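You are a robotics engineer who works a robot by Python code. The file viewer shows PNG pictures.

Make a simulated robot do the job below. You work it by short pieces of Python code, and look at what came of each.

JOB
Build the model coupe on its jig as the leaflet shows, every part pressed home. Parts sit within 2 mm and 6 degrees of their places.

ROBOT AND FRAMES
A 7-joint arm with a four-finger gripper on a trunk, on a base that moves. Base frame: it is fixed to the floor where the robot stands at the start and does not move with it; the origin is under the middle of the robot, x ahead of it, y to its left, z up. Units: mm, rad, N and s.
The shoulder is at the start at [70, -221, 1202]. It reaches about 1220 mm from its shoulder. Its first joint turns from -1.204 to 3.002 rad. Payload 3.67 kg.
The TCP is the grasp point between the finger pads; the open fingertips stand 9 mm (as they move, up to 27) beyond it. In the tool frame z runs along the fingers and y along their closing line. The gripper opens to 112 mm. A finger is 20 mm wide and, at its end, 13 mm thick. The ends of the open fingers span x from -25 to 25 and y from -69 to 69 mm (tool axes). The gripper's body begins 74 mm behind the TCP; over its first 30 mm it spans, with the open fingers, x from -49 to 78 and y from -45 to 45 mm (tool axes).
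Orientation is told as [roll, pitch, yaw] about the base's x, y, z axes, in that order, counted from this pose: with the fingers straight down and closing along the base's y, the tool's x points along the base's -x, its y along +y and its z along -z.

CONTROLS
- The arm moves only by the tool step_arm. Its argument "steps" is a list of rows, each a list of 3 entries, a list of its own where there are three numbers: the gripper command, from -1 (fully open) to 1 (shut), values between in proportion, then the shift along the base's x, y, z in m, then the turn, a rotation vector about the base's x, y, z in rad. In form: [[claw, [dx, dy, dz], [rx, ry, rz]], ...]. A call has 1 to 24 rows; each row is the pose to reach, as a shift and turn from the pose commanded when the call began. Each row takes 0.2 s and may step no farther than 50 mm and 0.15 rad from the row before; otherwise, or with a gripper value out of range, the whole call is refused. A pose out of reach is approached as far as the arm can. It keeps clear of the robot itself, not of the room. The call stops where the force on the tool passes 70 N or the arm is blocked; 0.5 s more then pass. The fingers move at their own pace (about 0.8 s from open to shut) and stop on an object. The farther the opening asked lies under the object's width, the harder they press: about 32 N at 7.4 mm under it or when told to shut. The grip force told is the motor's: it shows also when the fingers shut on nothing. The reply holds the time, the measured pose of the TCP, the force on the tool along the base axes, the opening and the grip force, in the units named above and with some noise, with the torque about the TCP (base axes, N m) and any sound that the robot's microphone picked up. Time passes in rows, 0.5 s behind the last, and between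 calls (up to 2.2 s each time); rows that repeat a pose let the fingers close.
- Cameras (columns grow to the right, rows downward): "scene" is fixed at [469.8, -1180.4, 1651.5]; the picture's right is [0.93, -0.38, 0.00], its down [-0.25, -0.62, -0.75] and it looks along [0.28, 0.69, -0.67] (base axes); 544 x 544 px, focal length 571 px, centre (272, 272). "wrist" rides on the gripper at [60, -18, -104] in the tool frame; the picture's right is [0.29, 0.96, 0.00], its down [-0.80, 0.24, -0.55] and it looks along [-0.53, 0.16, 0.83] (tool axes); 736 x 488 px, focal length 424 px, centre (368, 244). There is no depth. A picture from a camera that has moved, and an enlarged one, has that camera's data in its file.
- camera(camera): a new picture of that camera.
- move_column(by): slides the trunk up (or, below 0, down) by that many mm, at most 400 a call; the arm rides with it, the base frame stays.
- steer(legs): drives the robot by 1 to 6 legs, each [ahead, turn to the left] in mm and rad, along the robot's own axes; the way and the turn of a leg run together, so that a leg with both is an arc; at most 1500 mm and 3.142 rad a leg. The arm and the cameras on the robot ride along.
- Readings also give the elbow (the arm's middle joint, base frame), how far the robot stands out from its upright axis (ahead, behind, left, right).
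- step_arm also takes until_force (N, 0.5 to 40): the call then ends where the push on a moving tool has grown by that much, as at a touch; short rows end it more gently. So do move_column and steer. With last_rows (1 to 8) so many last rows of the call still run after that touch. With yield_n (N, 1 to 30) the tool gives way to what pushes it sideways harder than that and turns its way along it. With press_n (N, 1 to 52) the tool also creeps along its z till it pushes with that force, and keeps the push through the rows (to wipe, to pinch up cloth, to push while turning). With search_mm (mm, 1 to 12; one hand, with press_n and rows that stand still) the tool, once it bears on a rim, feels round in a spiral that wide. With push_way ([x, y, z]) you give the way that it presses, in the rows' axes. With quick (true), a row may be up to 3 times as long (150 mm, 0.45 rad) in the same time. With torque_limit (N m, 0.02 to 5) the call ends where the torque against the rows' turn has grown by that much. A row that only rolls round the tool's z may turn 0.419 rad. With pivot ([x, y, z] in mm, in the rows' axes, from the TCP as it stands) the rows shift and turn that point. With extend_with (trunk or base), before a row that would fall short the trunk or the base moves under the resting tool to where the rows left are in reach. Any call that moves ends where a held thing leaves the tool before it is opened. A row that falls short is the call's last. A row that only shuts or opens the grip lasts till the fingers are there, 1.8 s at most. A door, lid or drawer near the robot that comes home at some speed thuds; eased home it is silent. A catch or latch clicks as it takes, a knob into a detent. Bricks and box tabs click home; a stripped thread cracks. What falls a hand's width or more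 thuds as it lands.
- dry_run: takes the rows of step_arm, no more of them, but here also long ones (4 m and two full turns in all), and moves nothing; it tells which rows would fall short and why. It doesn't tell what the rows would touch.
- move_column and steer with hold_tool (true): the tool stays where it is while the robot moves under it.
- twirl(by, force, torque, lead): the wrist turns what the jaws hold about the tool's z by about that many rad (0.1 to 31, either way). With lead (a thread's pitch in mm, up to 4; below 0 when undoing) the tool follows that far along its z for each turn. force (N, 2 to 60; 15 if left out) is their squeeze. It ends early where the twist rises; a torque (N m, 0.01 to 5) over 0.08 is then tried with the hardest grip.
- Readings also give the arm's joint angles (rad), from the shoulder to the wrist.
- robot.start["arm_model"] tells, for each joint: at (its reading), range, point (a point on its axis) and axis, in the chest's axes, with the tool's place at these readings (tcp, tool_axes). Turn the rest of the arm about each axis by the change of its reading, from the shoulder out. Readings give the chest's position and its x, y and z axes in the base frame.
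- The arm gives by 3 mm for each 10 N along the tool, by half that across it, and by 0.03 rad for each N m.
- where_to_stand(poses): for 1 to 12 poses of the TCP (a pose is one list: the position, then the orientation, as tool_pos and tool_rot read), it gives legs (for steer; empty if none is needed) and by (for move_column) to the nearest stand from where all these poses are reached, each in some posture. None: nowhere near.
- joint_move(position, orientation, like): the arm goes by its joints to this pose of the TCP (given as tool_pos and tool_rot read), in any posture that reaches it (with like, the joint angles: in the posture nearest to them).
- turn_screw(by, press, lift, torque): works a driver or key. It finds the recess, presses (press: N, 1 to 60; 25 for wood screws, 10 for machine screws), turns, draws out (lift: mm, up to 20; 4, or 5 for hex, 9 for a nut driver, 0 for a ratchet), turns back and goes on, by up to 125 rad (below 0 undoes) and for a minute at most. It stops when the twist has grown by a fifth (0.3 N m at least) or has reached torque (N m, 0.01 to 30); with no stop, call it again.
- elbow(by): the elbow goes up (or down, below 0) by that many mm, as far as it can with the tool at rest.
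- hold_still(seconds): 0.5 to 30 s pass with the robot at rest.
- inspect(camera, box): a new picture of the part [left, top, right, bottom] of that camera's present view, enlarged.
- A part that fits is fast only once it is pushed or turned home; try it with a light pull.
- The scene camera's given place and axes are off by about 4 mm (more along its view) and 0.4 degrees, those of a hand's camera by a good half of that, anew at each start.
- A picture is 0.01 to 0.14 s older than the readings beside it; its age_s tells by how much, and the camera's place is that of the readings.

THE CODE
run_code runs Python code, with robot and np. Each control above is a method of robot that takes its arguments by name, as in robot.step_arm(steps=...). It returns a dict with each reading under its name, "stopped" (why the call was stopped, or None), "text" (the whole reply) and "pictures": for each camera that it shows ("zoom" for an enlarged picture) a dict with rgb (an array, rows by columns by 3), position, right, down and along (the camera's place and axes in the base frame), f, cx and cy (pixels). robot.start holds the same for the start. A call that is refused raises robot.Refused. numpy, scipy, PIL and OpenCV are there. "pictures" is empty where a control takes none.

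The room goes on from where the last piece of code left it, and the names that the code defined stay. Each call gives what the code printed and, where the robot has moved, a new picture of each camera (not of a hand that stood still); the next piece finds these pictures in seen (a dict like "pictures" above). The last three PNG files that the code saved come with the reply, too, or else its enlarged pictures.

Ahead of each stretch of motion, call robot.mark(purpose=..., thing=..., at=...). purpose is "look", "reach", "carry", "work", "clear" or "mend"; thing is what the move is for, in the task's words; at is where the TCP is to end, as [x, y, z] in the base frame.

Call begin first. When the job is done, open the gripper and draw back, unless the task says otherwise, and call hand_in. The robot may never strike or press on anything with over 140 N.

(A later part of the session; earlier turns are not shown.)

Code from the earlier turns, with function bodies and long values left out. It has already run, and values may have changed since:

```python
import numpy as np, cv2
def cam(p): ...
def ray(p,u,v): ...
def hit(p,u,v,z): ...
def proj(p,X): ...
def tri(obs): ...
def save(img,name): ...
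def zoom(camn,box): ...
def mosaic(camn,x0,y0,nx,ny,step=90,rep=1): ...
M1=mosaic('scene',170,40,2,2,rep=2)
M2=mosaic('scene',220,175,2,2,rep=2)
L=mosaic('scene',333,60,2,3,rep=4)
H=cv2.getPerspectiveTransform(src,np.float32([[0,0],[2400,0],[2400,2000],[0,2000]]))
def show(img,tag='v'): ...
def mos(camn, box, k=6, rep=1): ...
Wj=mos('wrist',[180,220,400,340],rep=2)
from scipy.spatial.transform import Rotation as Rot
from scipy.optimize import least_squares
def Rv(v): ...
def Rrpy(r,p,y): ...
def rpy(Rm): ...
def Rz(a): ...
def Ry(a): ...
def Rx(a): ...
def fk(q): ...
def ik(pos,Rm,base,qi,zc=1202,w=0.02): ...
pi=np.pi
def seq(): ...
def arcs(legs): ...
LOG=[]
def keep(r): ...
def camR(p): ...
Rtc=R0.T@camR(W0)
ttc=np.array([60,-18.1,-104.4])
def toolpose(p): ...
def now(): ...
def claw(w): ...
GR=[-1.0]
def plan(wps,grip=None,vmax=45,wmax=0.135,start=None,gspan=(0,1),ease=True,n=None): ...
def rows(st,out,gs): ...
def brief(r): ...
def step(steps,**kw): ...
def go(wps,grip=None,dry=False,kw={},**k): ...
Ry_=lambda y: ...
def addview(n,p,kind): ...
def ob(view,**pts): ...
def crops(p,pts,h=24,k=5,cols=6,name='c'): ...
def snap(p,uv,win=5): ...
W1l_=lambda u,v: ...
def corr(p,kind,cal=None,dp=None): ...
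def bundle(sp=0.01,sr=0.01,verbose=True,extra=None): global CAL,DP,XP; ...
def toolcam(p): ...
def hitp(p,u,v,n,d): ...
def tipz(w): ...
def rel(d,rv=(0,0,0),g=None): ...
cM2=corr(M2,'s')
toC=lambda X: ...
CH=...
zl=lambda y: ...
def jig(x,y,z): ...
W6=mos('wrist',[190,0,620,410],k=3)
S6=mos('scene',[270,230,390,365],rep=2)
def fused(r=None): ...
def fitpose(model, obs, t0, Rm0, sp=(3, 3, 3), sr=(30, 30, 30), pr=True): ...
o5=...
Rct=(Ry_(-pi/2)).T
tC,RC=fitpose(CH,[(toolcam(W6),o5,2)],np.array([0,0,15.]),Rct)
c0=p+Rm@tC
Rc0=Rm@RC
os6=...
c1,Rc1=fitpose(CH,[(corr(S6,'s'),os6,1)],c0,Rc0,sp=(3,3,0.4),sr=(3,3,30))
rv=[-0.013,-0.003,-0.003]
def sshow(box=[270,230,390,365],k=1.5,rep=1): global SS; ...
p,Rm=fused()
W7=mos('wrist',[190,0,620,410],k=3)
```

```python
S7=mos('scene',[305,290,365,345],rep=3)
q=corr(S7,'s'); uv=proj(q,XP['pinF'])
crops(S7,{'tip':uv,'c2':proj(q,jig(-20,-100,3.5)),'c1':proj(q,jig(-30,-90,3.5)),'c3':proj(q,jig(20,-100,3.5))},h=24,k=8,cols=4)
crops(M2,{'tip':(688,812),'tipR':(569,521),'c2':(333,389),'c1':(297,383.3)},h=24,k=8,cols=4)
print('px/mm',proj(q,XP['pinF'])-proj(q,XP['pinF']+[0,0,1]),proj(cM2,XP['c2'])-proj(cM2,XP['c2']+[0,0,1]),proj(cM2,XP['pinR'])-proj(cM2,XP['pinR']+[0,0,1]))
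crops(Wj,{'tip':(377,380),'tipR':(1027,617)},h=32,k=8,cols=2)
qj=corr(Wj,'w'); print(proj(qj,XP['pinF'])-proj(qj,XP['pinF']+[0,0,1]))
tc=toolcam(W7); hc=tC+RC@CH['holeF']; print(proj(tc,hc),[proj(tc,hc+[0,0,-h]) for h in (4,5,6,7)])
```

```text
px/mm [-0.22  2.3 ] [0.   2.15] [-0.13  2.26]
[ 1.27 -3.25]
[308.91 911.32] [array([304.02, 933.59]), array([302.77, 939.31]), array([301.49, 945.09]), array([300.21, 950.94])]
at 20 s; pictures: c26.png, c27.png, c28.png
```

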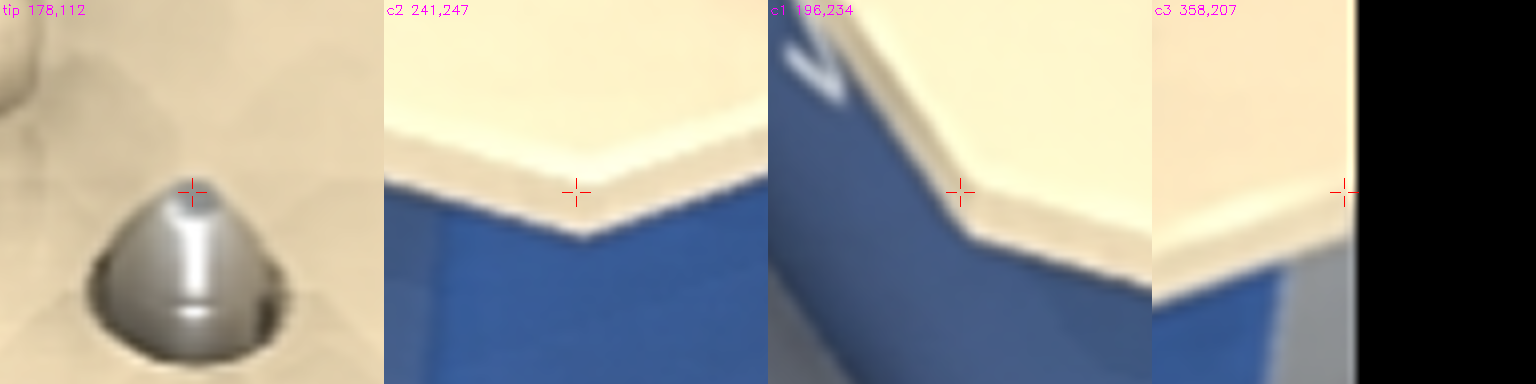

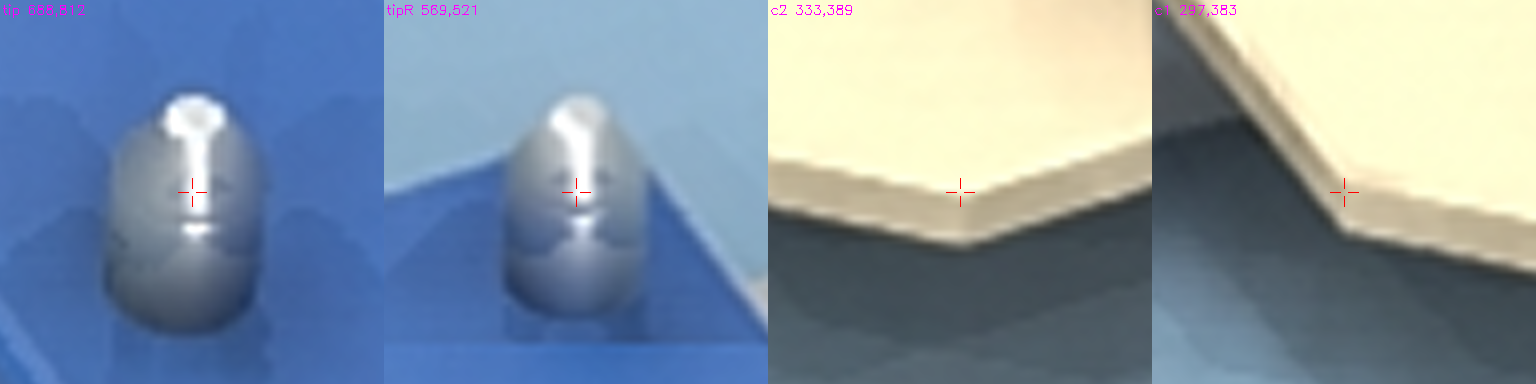

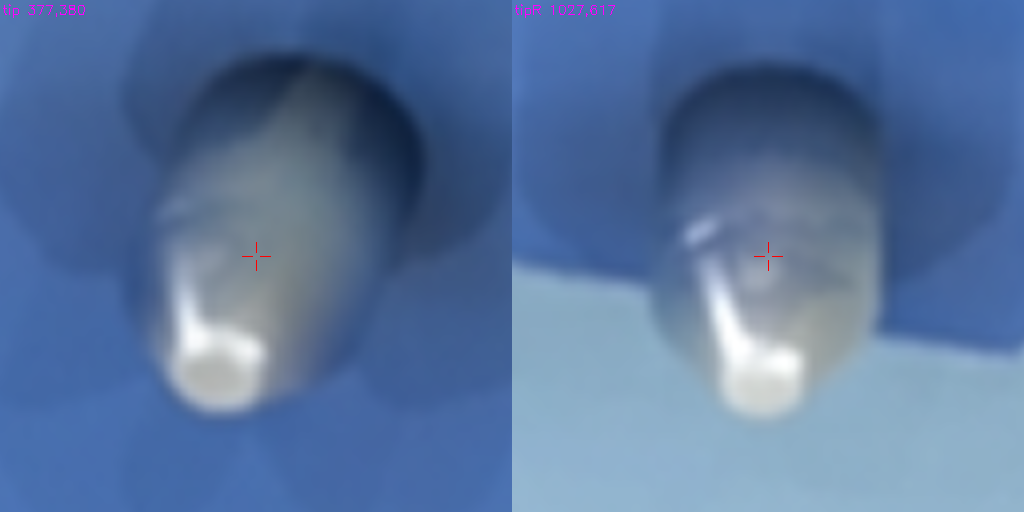

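```python
r=step([rel([0,0,z]) for z in (3,6,7.5,7.5,7.5)])
p,Rm=fused(); print(p+Rm@tC-jig(0,0,2.5),Rot.from_matrix(Rm@RC).as_rotvec()*1000)
S8=mos('scene',[305,290,365,345],rep=3)
crops(S8,{'tip':uv,'c2':proj(q,jig(-20,-100,3.5)),'c1':proj(q,jig(-30,-90,3.5))},h=24,k=8,cols=3)
```

```text
stopped: None | t 20.8 pos [866.6, -478.7, 909.4] rot [0.0, -0.005, -1.541] F [-0.2, 2.3, 1.7] T [-0.06, 0.06, -0.05] w 76.0 g 29.5 q [2.47, 0.503, -1.031, 1.995, 0.756, -0.513, 0.009] elbow [831.4, -218.8, 1534.4]
  >> mean force: [-0.47, 2.62, 0.86]
  >> joints allow a turn about the tool's z of: [3.316, -4.014]
[ 0.46 -0.22  1.52] [ 0.24  1.79 31.16]
at 21 s; pictures: scene, wrist, c29.png
```

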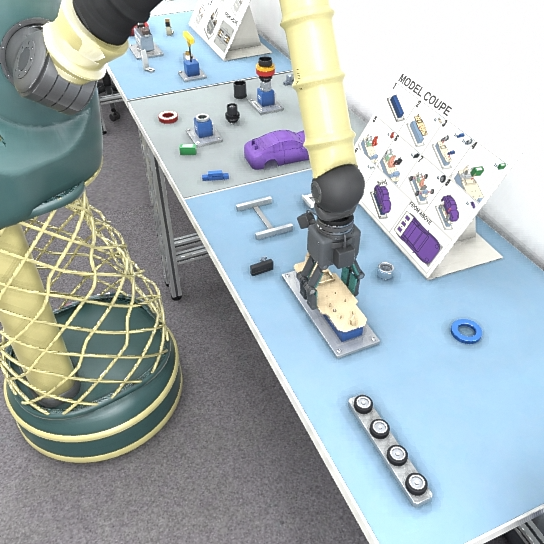

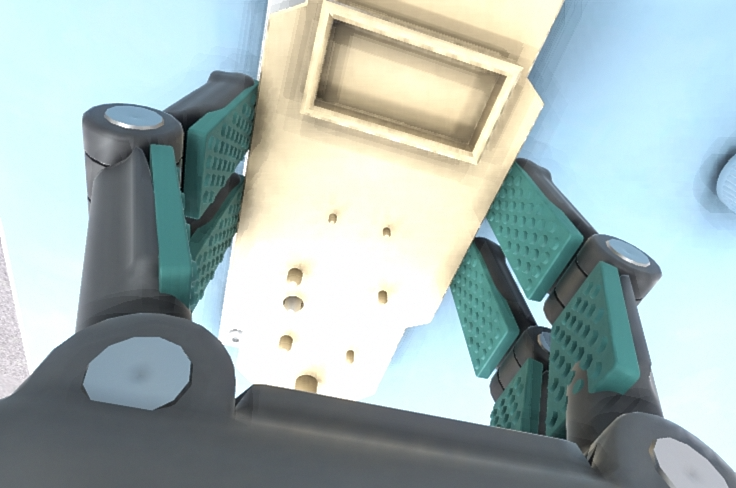

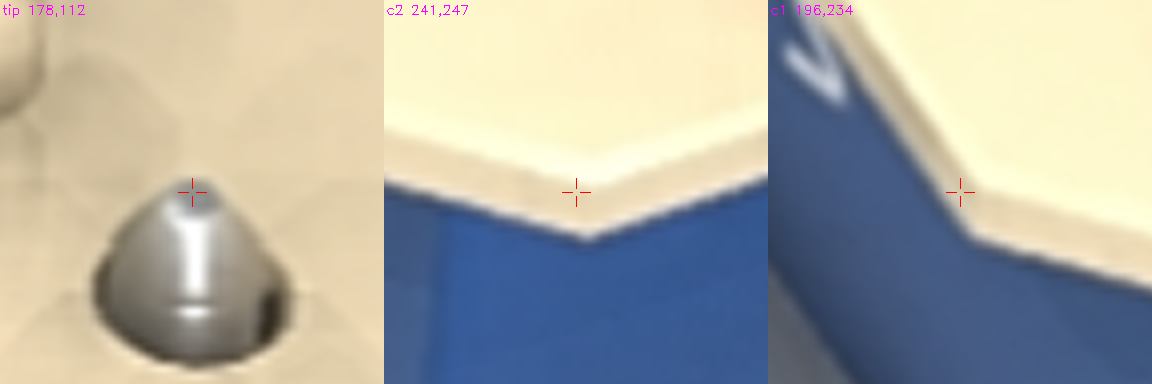

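```python
r=step([rel([0,0,z]) for z in (2.2,2.2,2.2)])
p,Rm=fused(); print(p+Rm@tC-jig(0,0,2.5),Rot.from_matrix(Rm@RC).as_rotvec()*1000)
S8=mos('scene',[305,290,365,345],rep=3)
crops(S8,{'tip':uv,'c2':proj(q,jig(-20,-100,3.5)),'c1':proj(q,jig(-30,-90,3.5))},h=24,k=8,cols=3)
```

```text
stopped: None | t 21.5 pos [868.5, -479.1, 910.7] rot [0.002, -0.002, -1.541] F [-1.3, 2.1, -0.8] T [0.04, 0.0, -0.07] w 76.0 g 29.3 q [2.473, 0.501, -1.033, 1.995, 0.754, -0.52, 0.01] elbow [831.6, -217.8, 1537.1]
  >> mean force: [-1.16, 2.35, -1.5]
  >> joints allow a turn about the tool's z of: [3.316, -4.014]
[ 1.12 -0.94  3.11] [ 3.11 -0.51 31.03]
at 22 s; pictures: scene, wrist, c30.png
```

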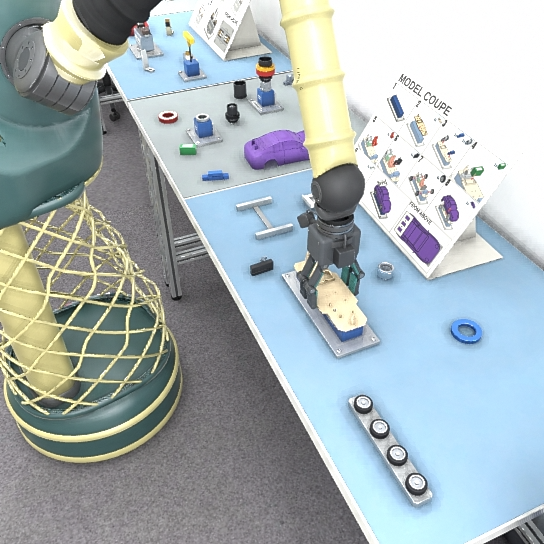

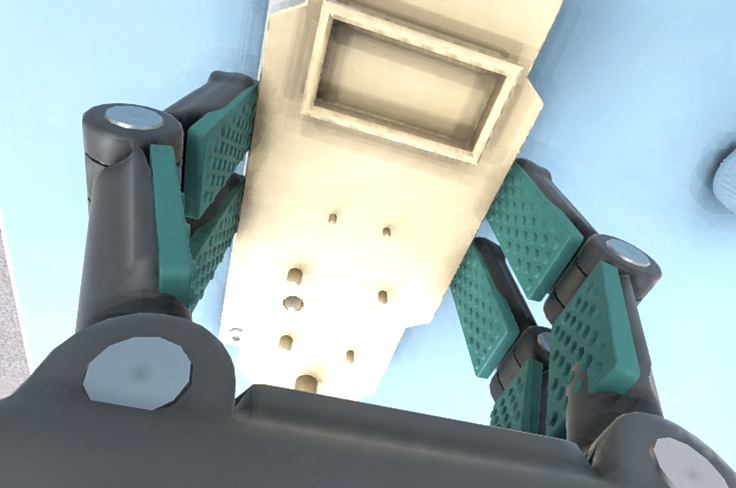

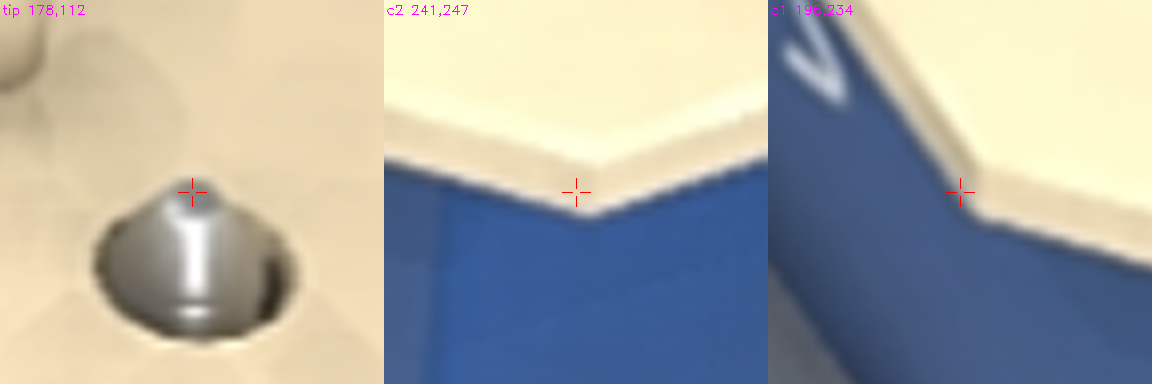

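```python
r=step([rel([-0.5,0.6,-2.2],[-0.002,0,-0.001])]*12,press_n=38)
p,Rm=fused(); print(p+Rm@tC-jig(0,0,2.5),Rot.from_matrix(Rm@RC).as_rotvec()*1000)
S8=mos('scene',[305,290,365,345],rep=3)
crops(S8,{'tip':uv,'c2':proj(q,jig(-20,-100,3.5)),'c1':proj(q,jig(-30,-90,3.5))},h=24,k=8,cols=3)
W7=mos('wrist',[190,0,620,410],k=3); show(W7['rgb'])
```

```text
stopped: None | t 24.3 pos [867.4, -478.8, 891.5] rot [0.008, -0.012, -1.54] F [0.3, 0.7, 25.0] T [-0.06, 0.03, -0.02] w 75.0 g 28.3 q [2.464, 0.539, -1.004, 1.99, 0.764, -0.466, -0.002] elbow [832.8, -230.6, 1522.3]
  >> mean force: [0.16, 0.01, 25.64]
  >> joints allow a turn about the tool's z of: [3.316, -4.189]
[  0.55   0.27 -16.77] [-7.96 -5.52 31.46]
at 24 s; pictures: scene, wrist, c31.png, v32.png
```

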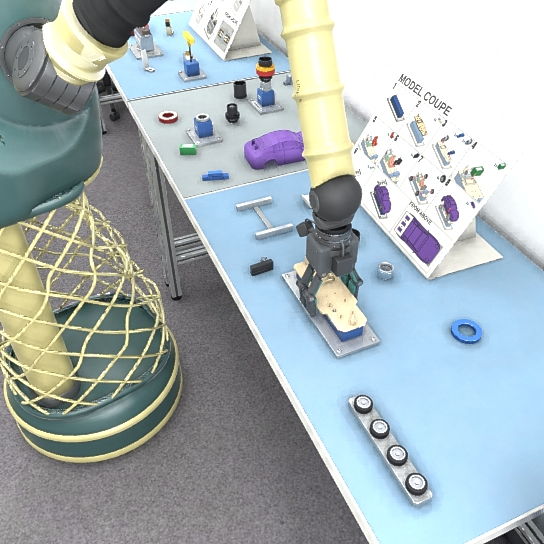

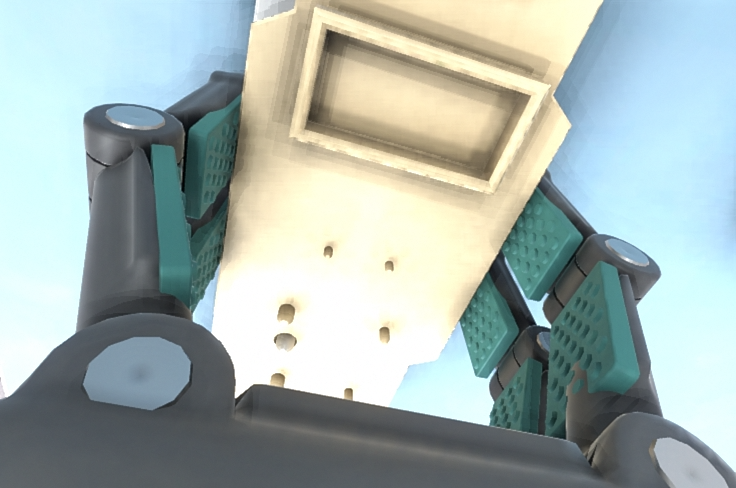

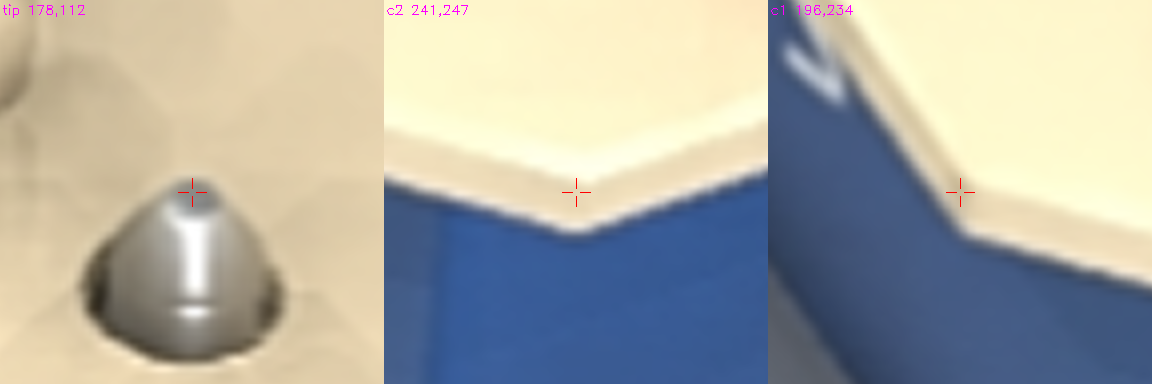

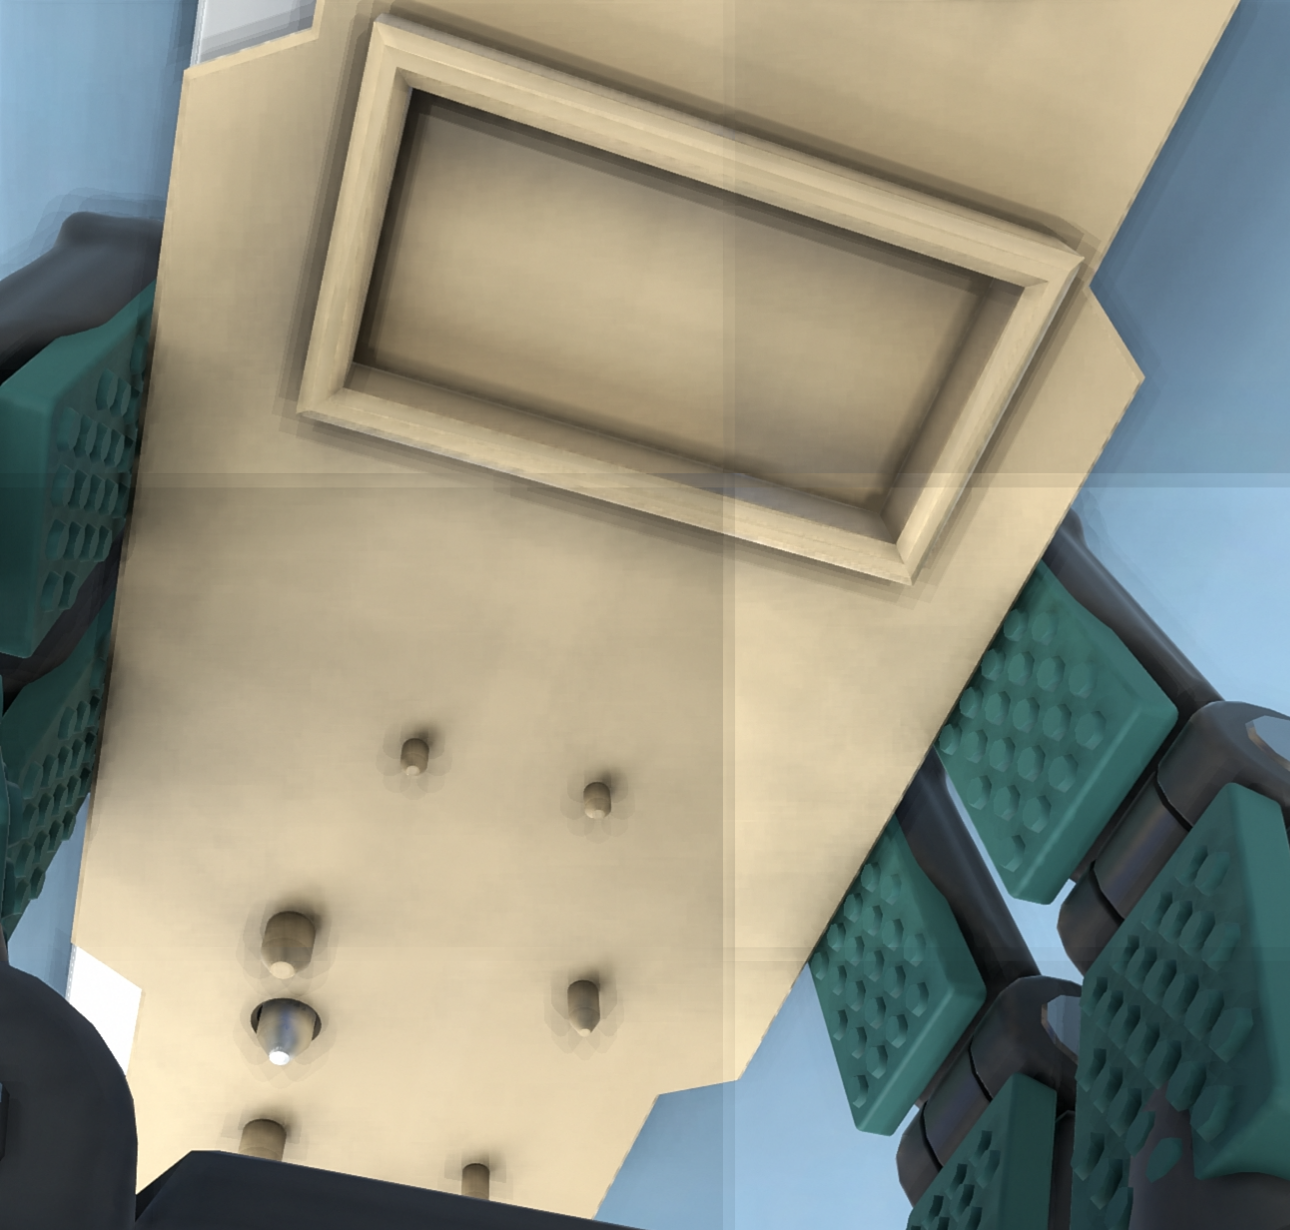

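```python
r=step([rel([0,0,z]) for z in (4,8,11.5,11.5,11.5)])
p,Rm=fused(); print(p)
S8=mos('scene',[305,290,365,345],rep=3)
crops(S8,{'tip':uv,'c2':proj(q,jig(-20,-100,3.5)),'c1':proj(q,jig(-30,-90,3.5))},h=24,k=8,cols=3)
```

```text
stopped: None | t 25.4 pos [867.3, -478.9, 892.0] rot [0.003, -0.005, -1.542] F [0.6, 0.9, 0.0] T [-0.03, -0.01, -0.02] w 75.0 g 26.7 q [2.466, 0.534, -1.007, 1.993, 0.761, -0.473, 0.002] elbow [833.7, -229.6, 1524.1]
  >> mean force: [0.87, 0.98, -0.78]
  >> joints allow a turn about the tool's z of: [3.316, -4.189]
[ 866.85 -477.98  892.05]
at 25 s; pictures: scene, wrist, c33.png
```

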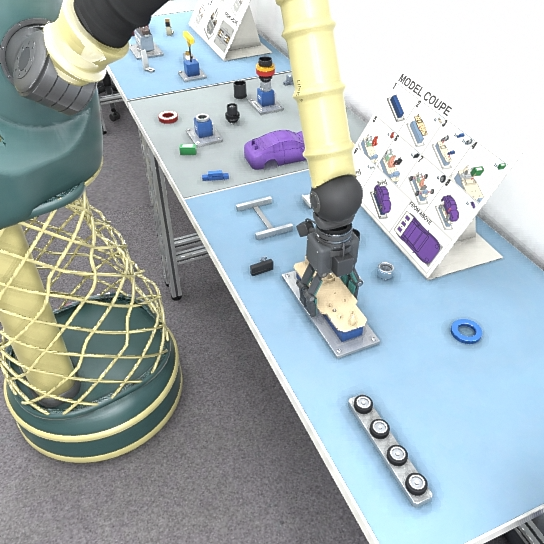

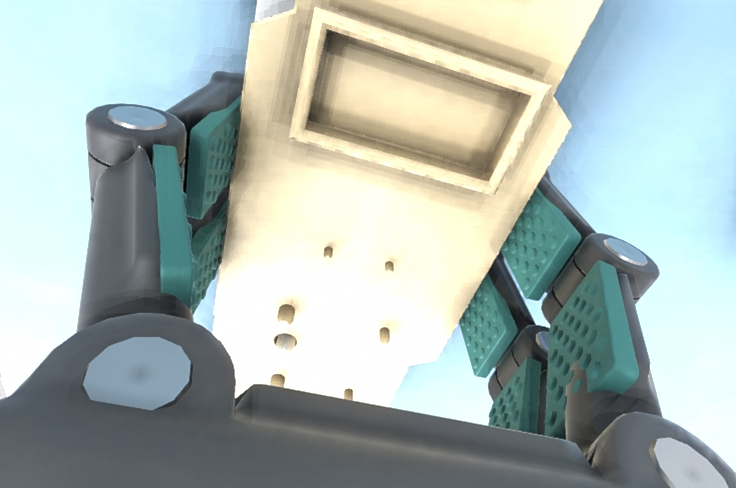

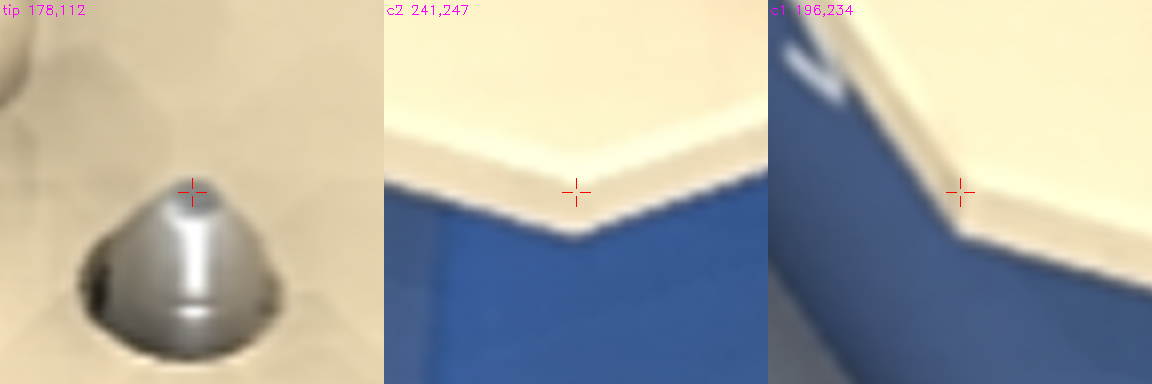

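```python
Sfa=mos('scene',[195,160,240,190],rep=4); Sba=mos('scene',[172,135,204,165],rep=4); Sra=mos('scene',[275,65,311,95],rep=4); Sse=mos('scene',[328,122,360,155],rep=4)
up=lambda p,k=4:cv2.resize(p['rgb'],None,fx=k,fy=k,interpolation=cv2.INTER_CUBIC)
show(up(Sfa)); show(np.hstack([up(Sba),up(Sra)])); 
# leaflet panel 3 rectified, large
Hs=np.array([[2.5,0,-1250*2.5],[0,2.5,-210*2.5],[0,0,1]])@H
show(cv2.warpPerspective(L['rgb'],Hs,(1550,1400),flags=cv2.INTER_CUBIC))
```

```text
at 25 s; pictures: v34.png, v35.png, v36.png
```

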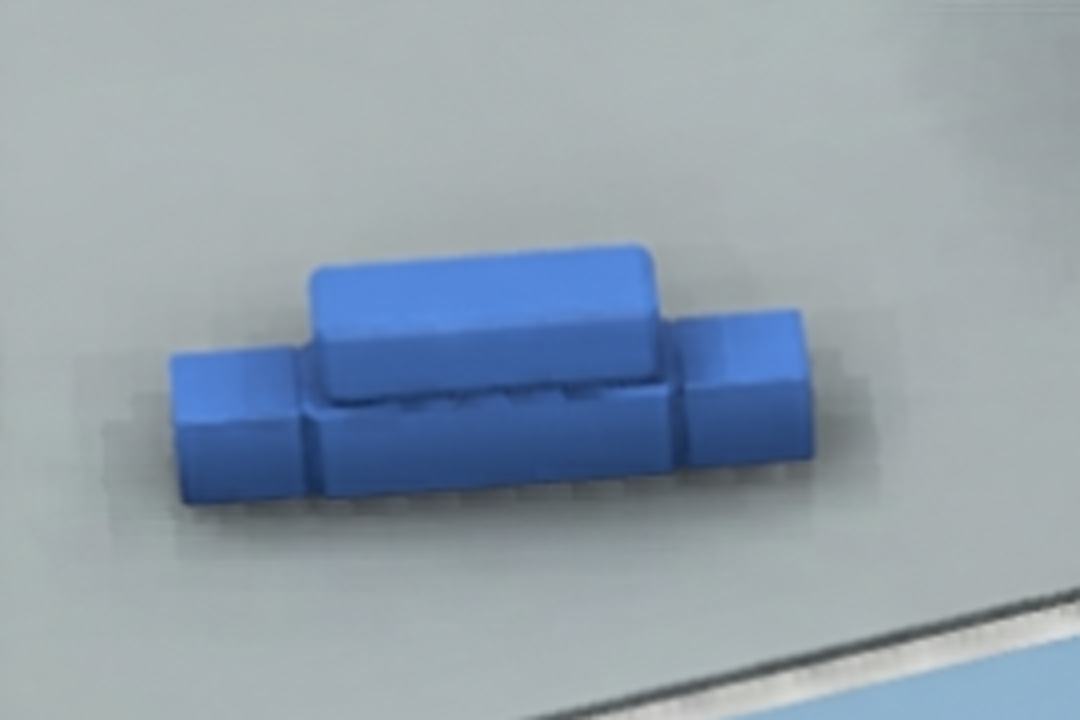

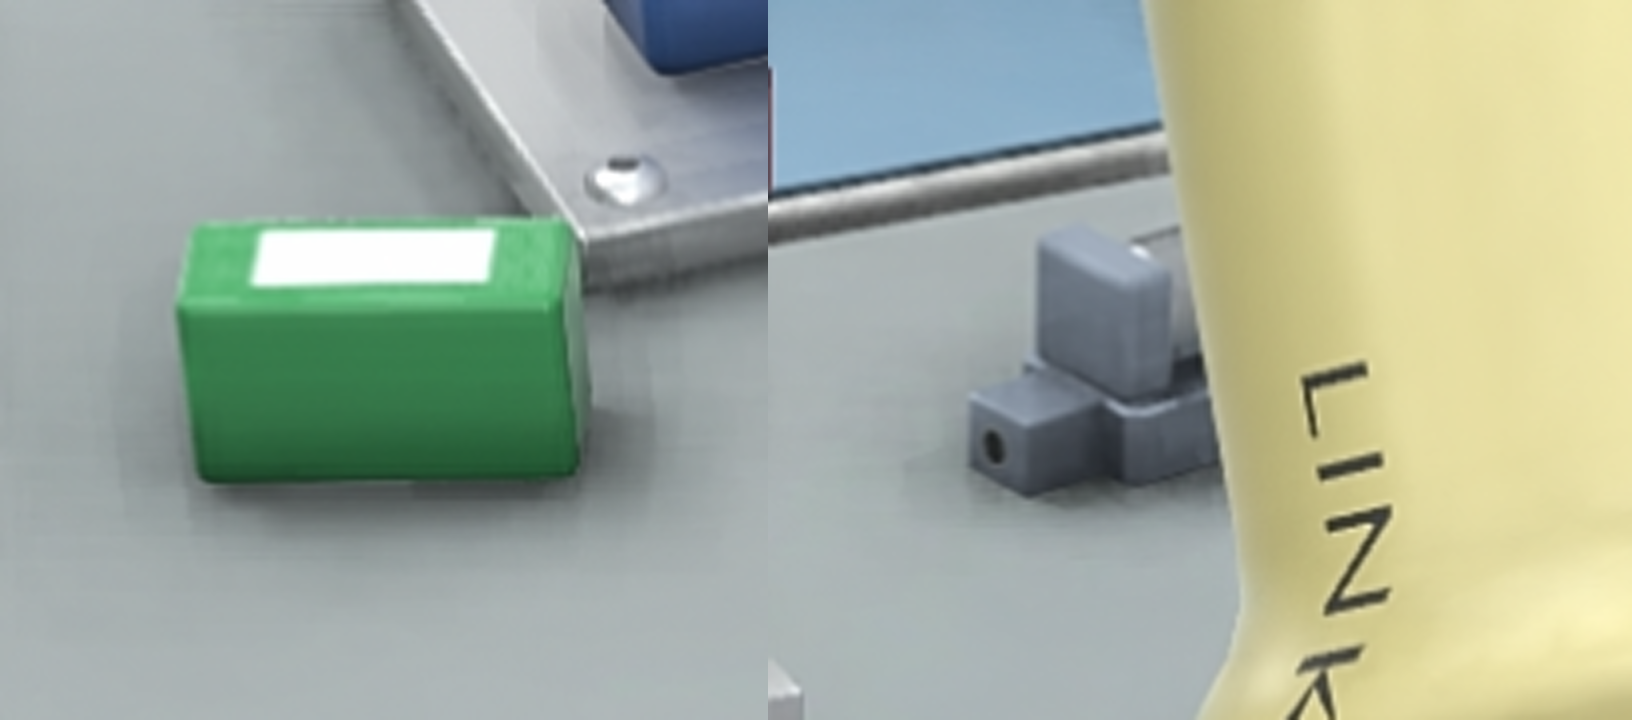

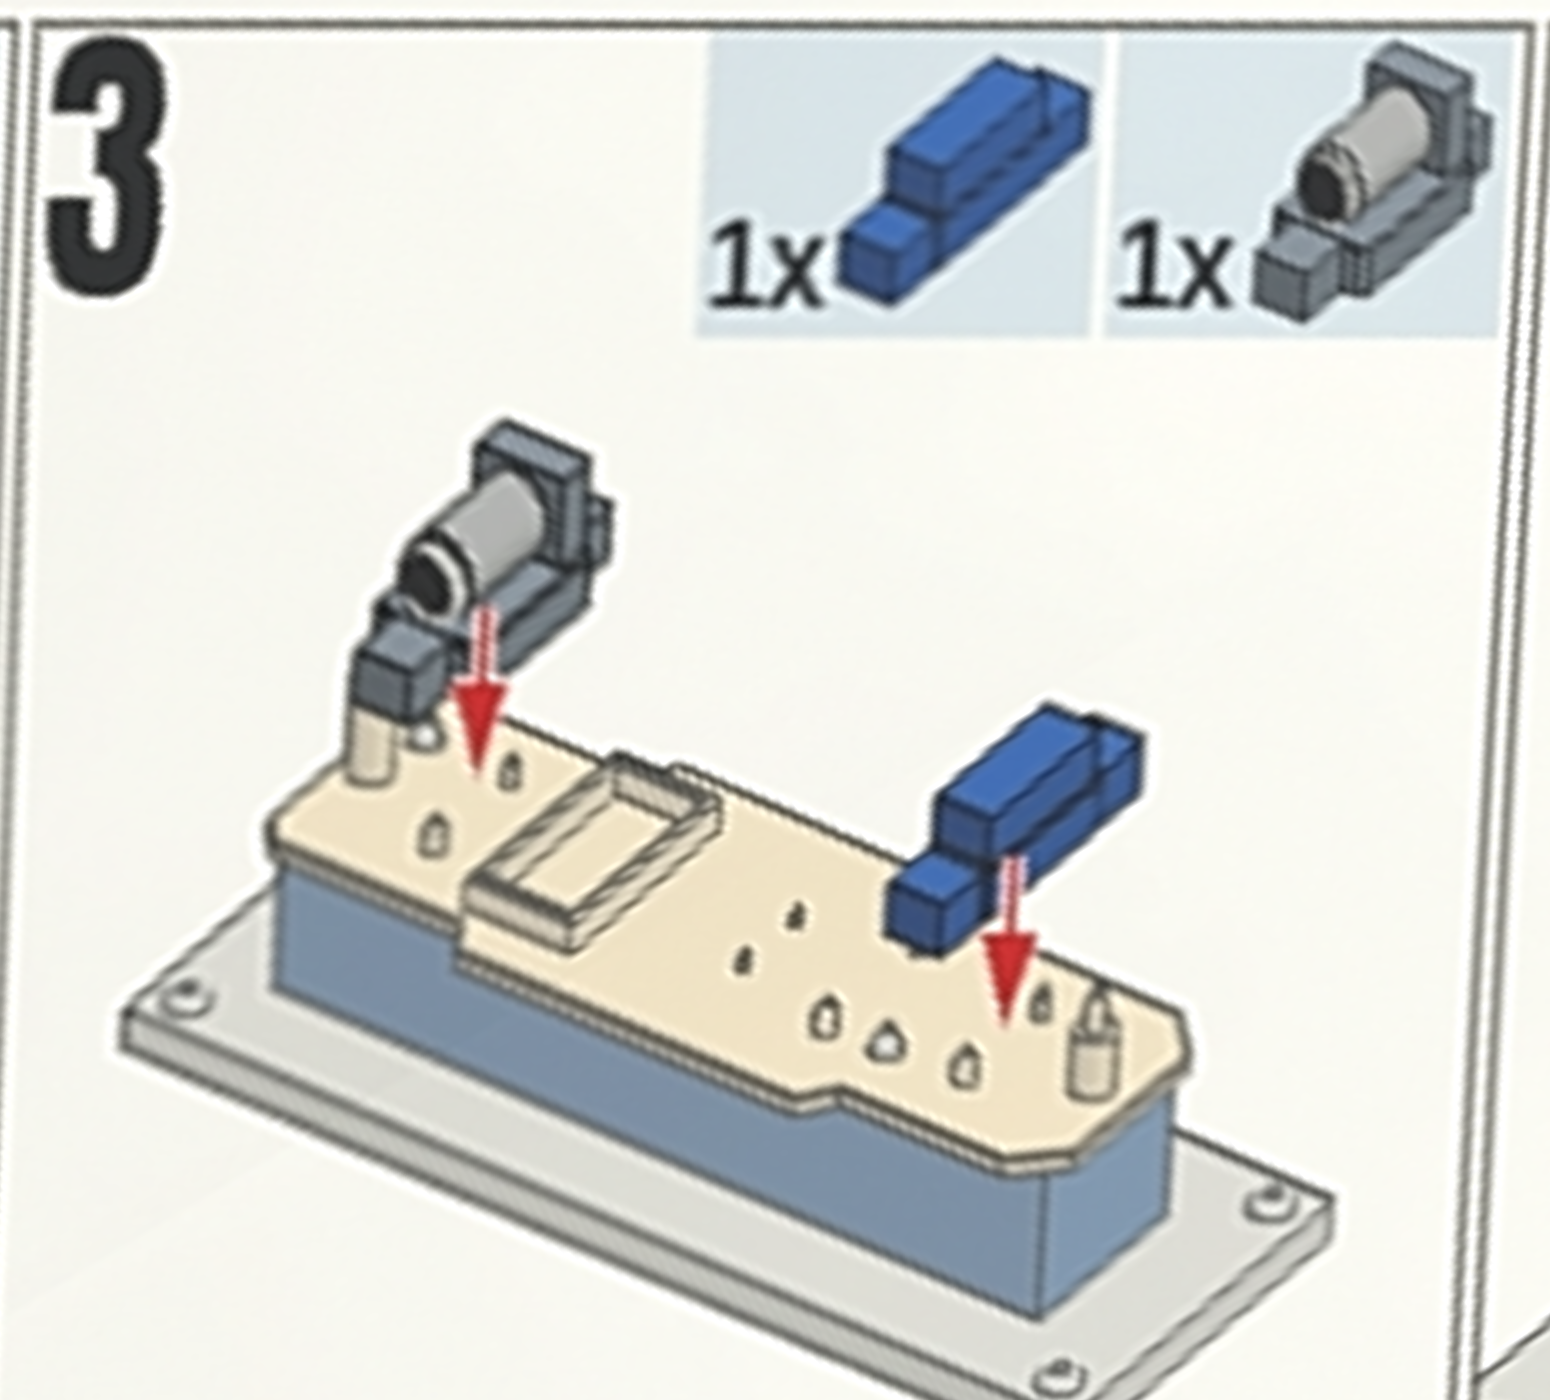

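```python
ZT=852.6
q=corr(Sfa,'s')
for n,u,v,dz in (('bL',184,504,0),('bR',812,459,0),('tfL',176,421,11),('tfR',808,379,11),('tbL',170,355,11),('tbR',800,311,11),('TbL',311,268,21),('TbR',650,243,21),('TfL',316,338,21),('TfR',657,315,21)): print(n,hit(q,u/4,v/4,ZT+dz))
q=corr(Sba,'s')
for n,u,v,dz in (('bL',198,484,0),('bR',578,477,0),('tfL',177,308,26),('tfR',565,303,26),('tbL',192,220,26),('tbR',578,217,26)): print(n,hit(q,u/4,v/4,ZT+dz))
q=corr(M1,'s')
for n,u,v,dz in (('raA',686,261,5.5),('raAb',694,274,0),('raB',790,245,0),('seat1',1040,658,0),('seat2',1003,640,0)): print(n,hit(q,u,v,ZT+dz))
```

```text
bL [772.95  56.08 852.6 ]
bR [837.97  38.94 852.6 ]
tfL [772.74  55.04 863.6 ]
tfR [837.62  37.33 863.6 ]
tbL [775.93  67.91 863.6 ]
tbR [841.19  50.59 863.6 ]
TbL [791.01  63.04 873.6 ]
TbR [826.04  54.05 873.6 ]
TfL [787.37  49.43 873.6 ]
TfR [822.22  40.02 873.6 ]
bL [753.72 204.76 852.6 ]
bR [794.31 189.71 852.6 ]
tfL [752.59 198.46 878.6 ]
tfR [793.32 182.87 878.6 ]
tbL [759.38 217.29 878.6 ]
tbR [800.16 201.19 878.6 ]
raA [1195.11  518.63  858.1 ]
raAb [1197.48  512.71  852.6 ]
raB [1262.59  527.88  852.6 ]
seat1 [1179.9    61.29  852.6 ]
seat2 [1171.66   82.73  852.6 ]
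at 25 s; pictures: none, as the robot has not moved
```

```python
robot.mark(purpose='clear',thing='chassis',at=[867,-470,960])
r=step([rel([0,0,-2]),rel([0,0,-2],g=claw(86)),rel([0,0,0],g=claw(94)),rel([0,0,15],g=claw(96)),rel([0,2,45],g=claw(96)),rel([0,12,75],g=claw(96))])
robot.mark(purpose='reach',thing='front axle',at=[807,54,890])
wp=[([860,-330,1010],Ry_(-1.25)),([815,10,985],Ry_(-0.35)),([807,54,945],Ry_(-0.258))]
go(wp,dry=True)
```

```text
stopped: None | t 28.0 pos [866.6, -467.1, 966.7] rot [0.001, -0.005, -1.542] F [0.1, -0.6, -0.6] T [-0.01, -0.02, 0.01] w 96.4 g 0.0 q [2.522, 0.401, -1.089, 2.032, 0.717, -0.59, 0.049] elbow [818.3, -174.2, 1567.9]
  >> joints allow a turn about the tool's z of: [3.316, -4.014]
14 rows: would fall short: row 8, 9, 10, 11, 12, 13, 14 (row 8: joint 4 at its end (1 is at the shoulder); short by 12.0 mm and 0.035 rad; the last pose is in reach with the trunk moved by -250.0 mm; with extend_with the robot looks for a place from which the rows are in reach)
at 28 s; pictures: scene, wrist
```

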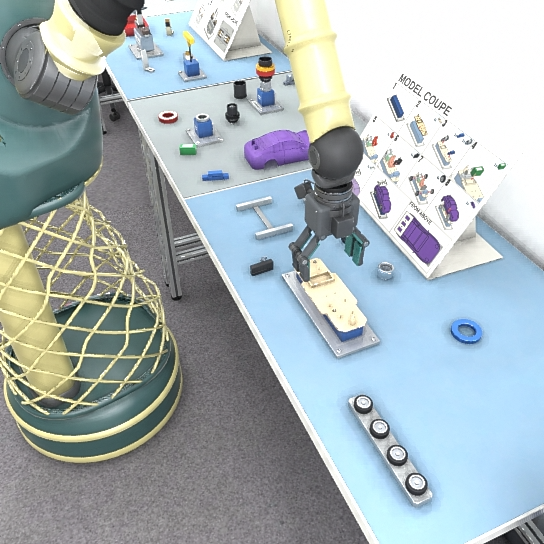

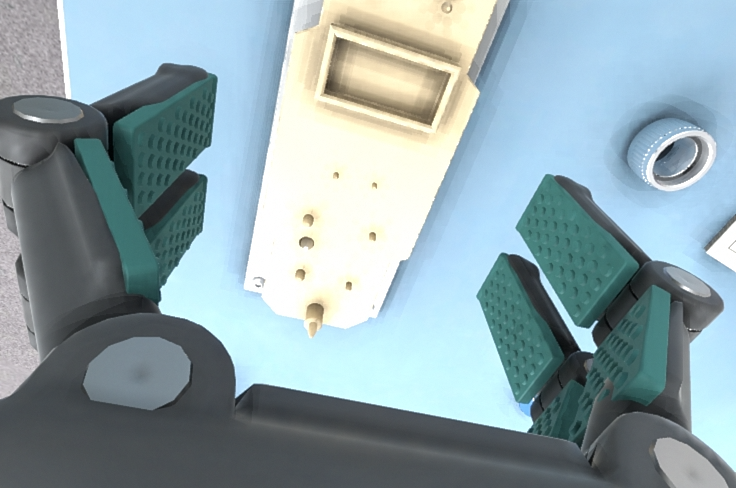

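```python
W8=mos('wrist',[230,0,520,350],k=4); show(W8['rgb']); R8=LOG[-1]
S9=sshow(rep=2)
robot.mark(purpose='reach',thing='front axle',at=[867,-467,967])
r=keep(robot.move_column(by=175,hold_tool=True)); brief(r); print(r['trunk travel left (down, up)'])
wp=[([870,-330,985],Ry_(-1.25)),([835,-20,965],Ry_(-0.4)),([807,54,935],Ry_(-0.258))]
go(wp,dry=True)
```

```text
stopped: None | t 31.1 pos [865.3, -466.1, 966.8] rot [0.001, -0.005, -1.542] F [-0.3, -0.1, 0.4] T [0.0, -0.01, 0.01] w 96.4 g 0.0 q [2.388, 0.689, -0.864, 1.963, 0.808, -0.305, -0.045] elbow [842.2, -292.6, 1641.0]
[-825.0, 15.0]
13 rows: every row is in reach
at 31 s; pictures: scene, wrist, v37.png, v38.png
```

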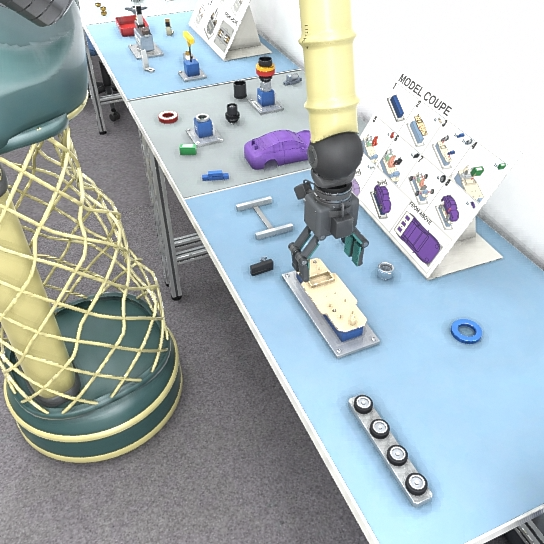

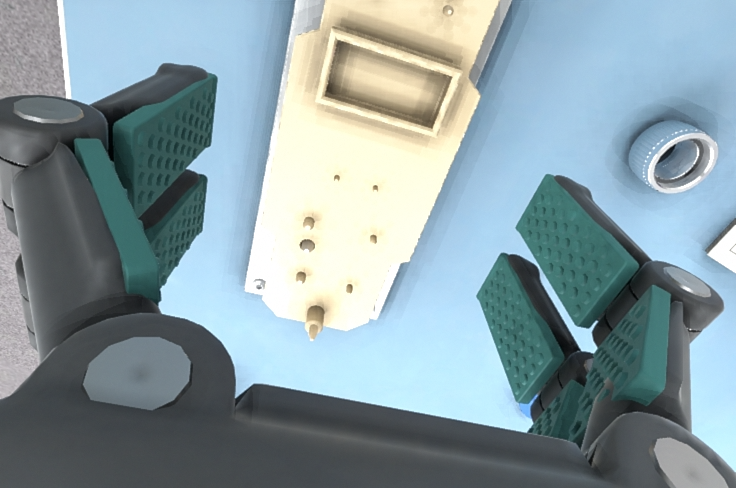

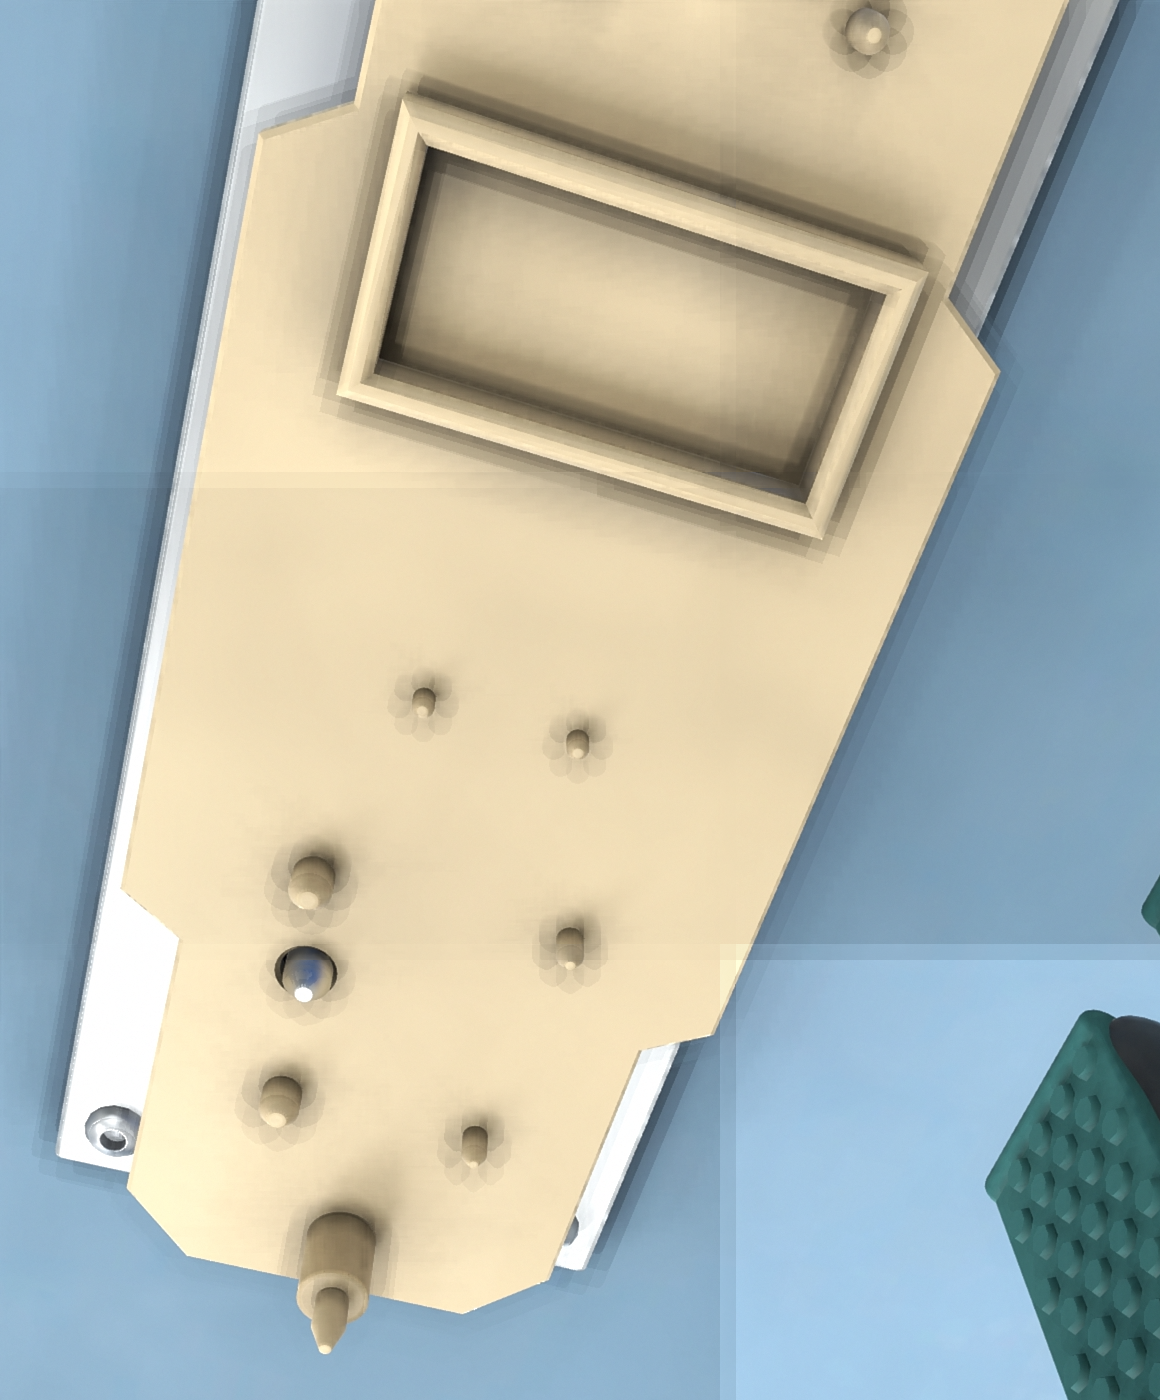

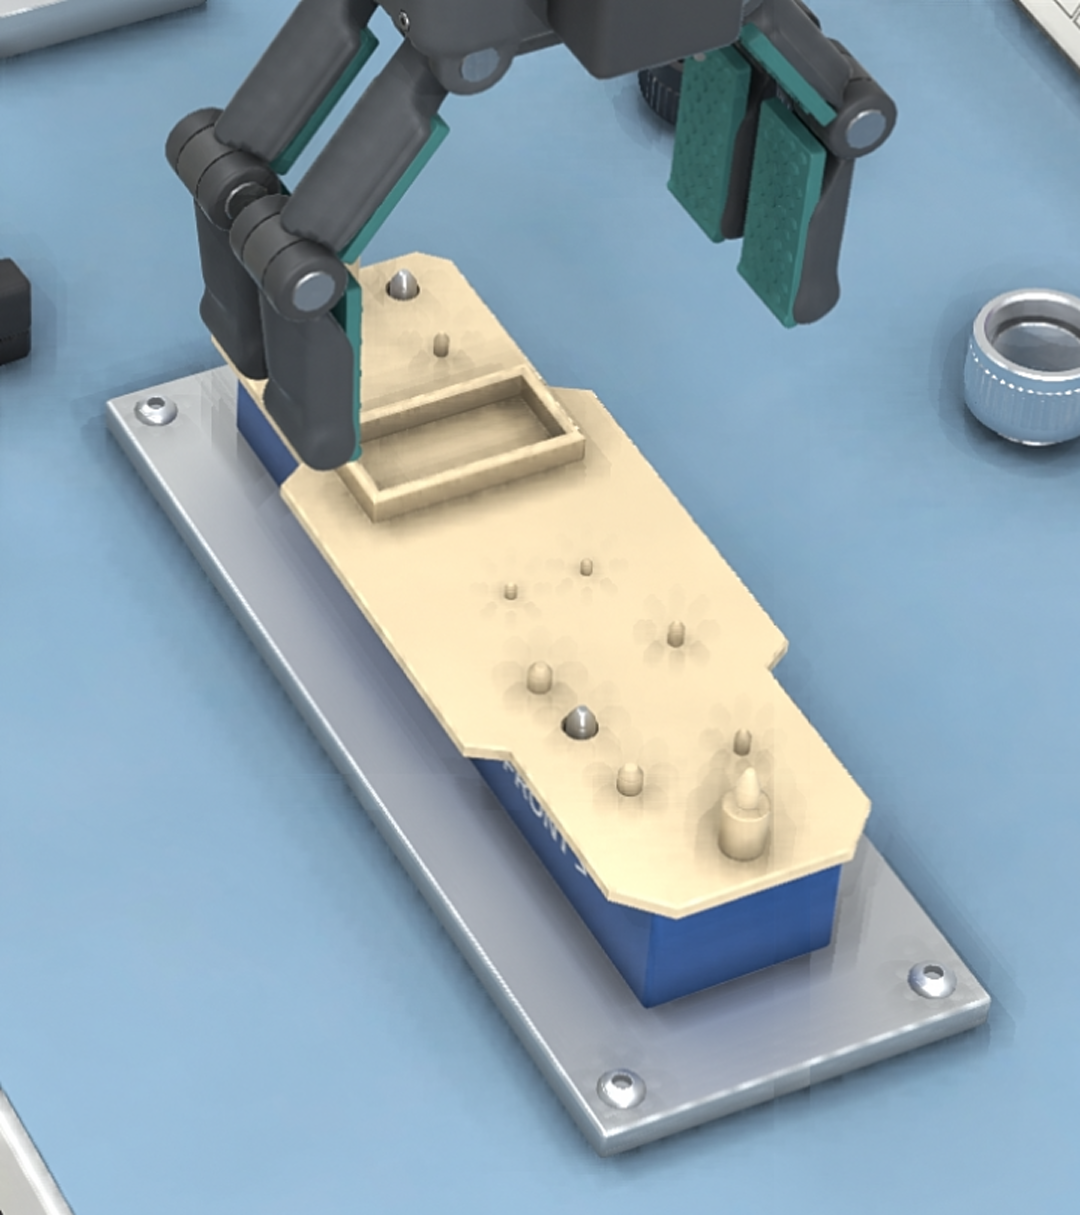

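```python
CMD=[None]
def step(steps,**kw):
    r=robot.step_arm(steps=steps,**kw); keep(r); GR[0]=steps[-1][0]; brief(r)
    p,Rm=fused(r)
    if CMD[0] is None or r['stopped'] or any(k in kw for k in ('press_n','yield_n','pivot')): CMD[0]=None if np.linalg.norm(r['force'])>3 else (p,Rm)
    else:
        c=CMD[0][0]+np.array(steps[-1][1])*1000; Rc=Rv(steps[-1][2])@CMD[0][1]
        g=0.35 if np.linalg.norm(r['force'])<2.5 else 0
        CMD[0]=(c+g*(p-c),Rv(g*Rot.from_matrix(Rm@Rc.T).as_rotvec())@Rc)
    return r
def go(wps,grip=None,dry=False,kw={},**k):
    st0=CMD[0] if CMD[0] is not None else fused()
    if CMD[0] is None: CMD[0]=st0
    st,out,gs=plan(wps,grip,start=st0,**k)
    if dry:
        idx=np.unique(np.linspace(0,len(out)-1,min(24,len(out))).round().astype(int))
        r=robot.dry_run(steps=rows(st,[out[i] for i in idx],[gs[i] for i in idx])); print(len(out),'rows:',r['text']); return r
    while out:
        m=len(out) if len(out)<=24 else int(np.ceil(len(out)/np.ceil(len(out)/24)))
        r=step(rows(st,out[:m],gs[:m]),**kw); st=out[m-1]; out=out[m:]; gs=gs[m:]
        if r['stopped']: break
    p,Rm=fused(); print('  true',p,rpy(Rm).round(4)*1000,'mrad; err',p-np.array(wps[-1][0]),Rot.from_matrix(Rm@wps[-1][1].T).as_rotvec()*1000)
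    return r
def wpic(box,k=3,rep=1):
    p=mos('wrist',box,k=k,rep=rep); t,Rt=fused()
    p['position']=t+Rt@ttc; p['right'],p['down'],p['along']=(Rt@Rtc).T
    return p
robot.mark(purpose='reach',thing='front axle',at=[807,54,890])
r=go(wp,grip=claw(40))
Wa=wpic([200,0,560,330],4); show(Wa['rgb'])
```

```text
stopped: None | t 34.8 pos [808.5, 52.5, 934.6] rot [-0.001, -0.002, -0.259] F [-0.3, -0.2, 0.0] T [-0.01, -0.01, 0.03] w 39.6 g 0.1 q [2.11, 0.291, 0.113, 2.485, 0.593, 0.456, -0.257] elbow [958.2, -54.0, 1601.0]
  >> joints allow a turn about the tool's z of: [4.189, -3.142]
  true [808.15  52.32 934.93] [  -1.6   -2.6 -258.9] mrad; err [ 1.15 -1.68 -0.07] [-2.23 -2.09 -0.88]
at 35 s; pictures: scene, wrist, v39.png
```

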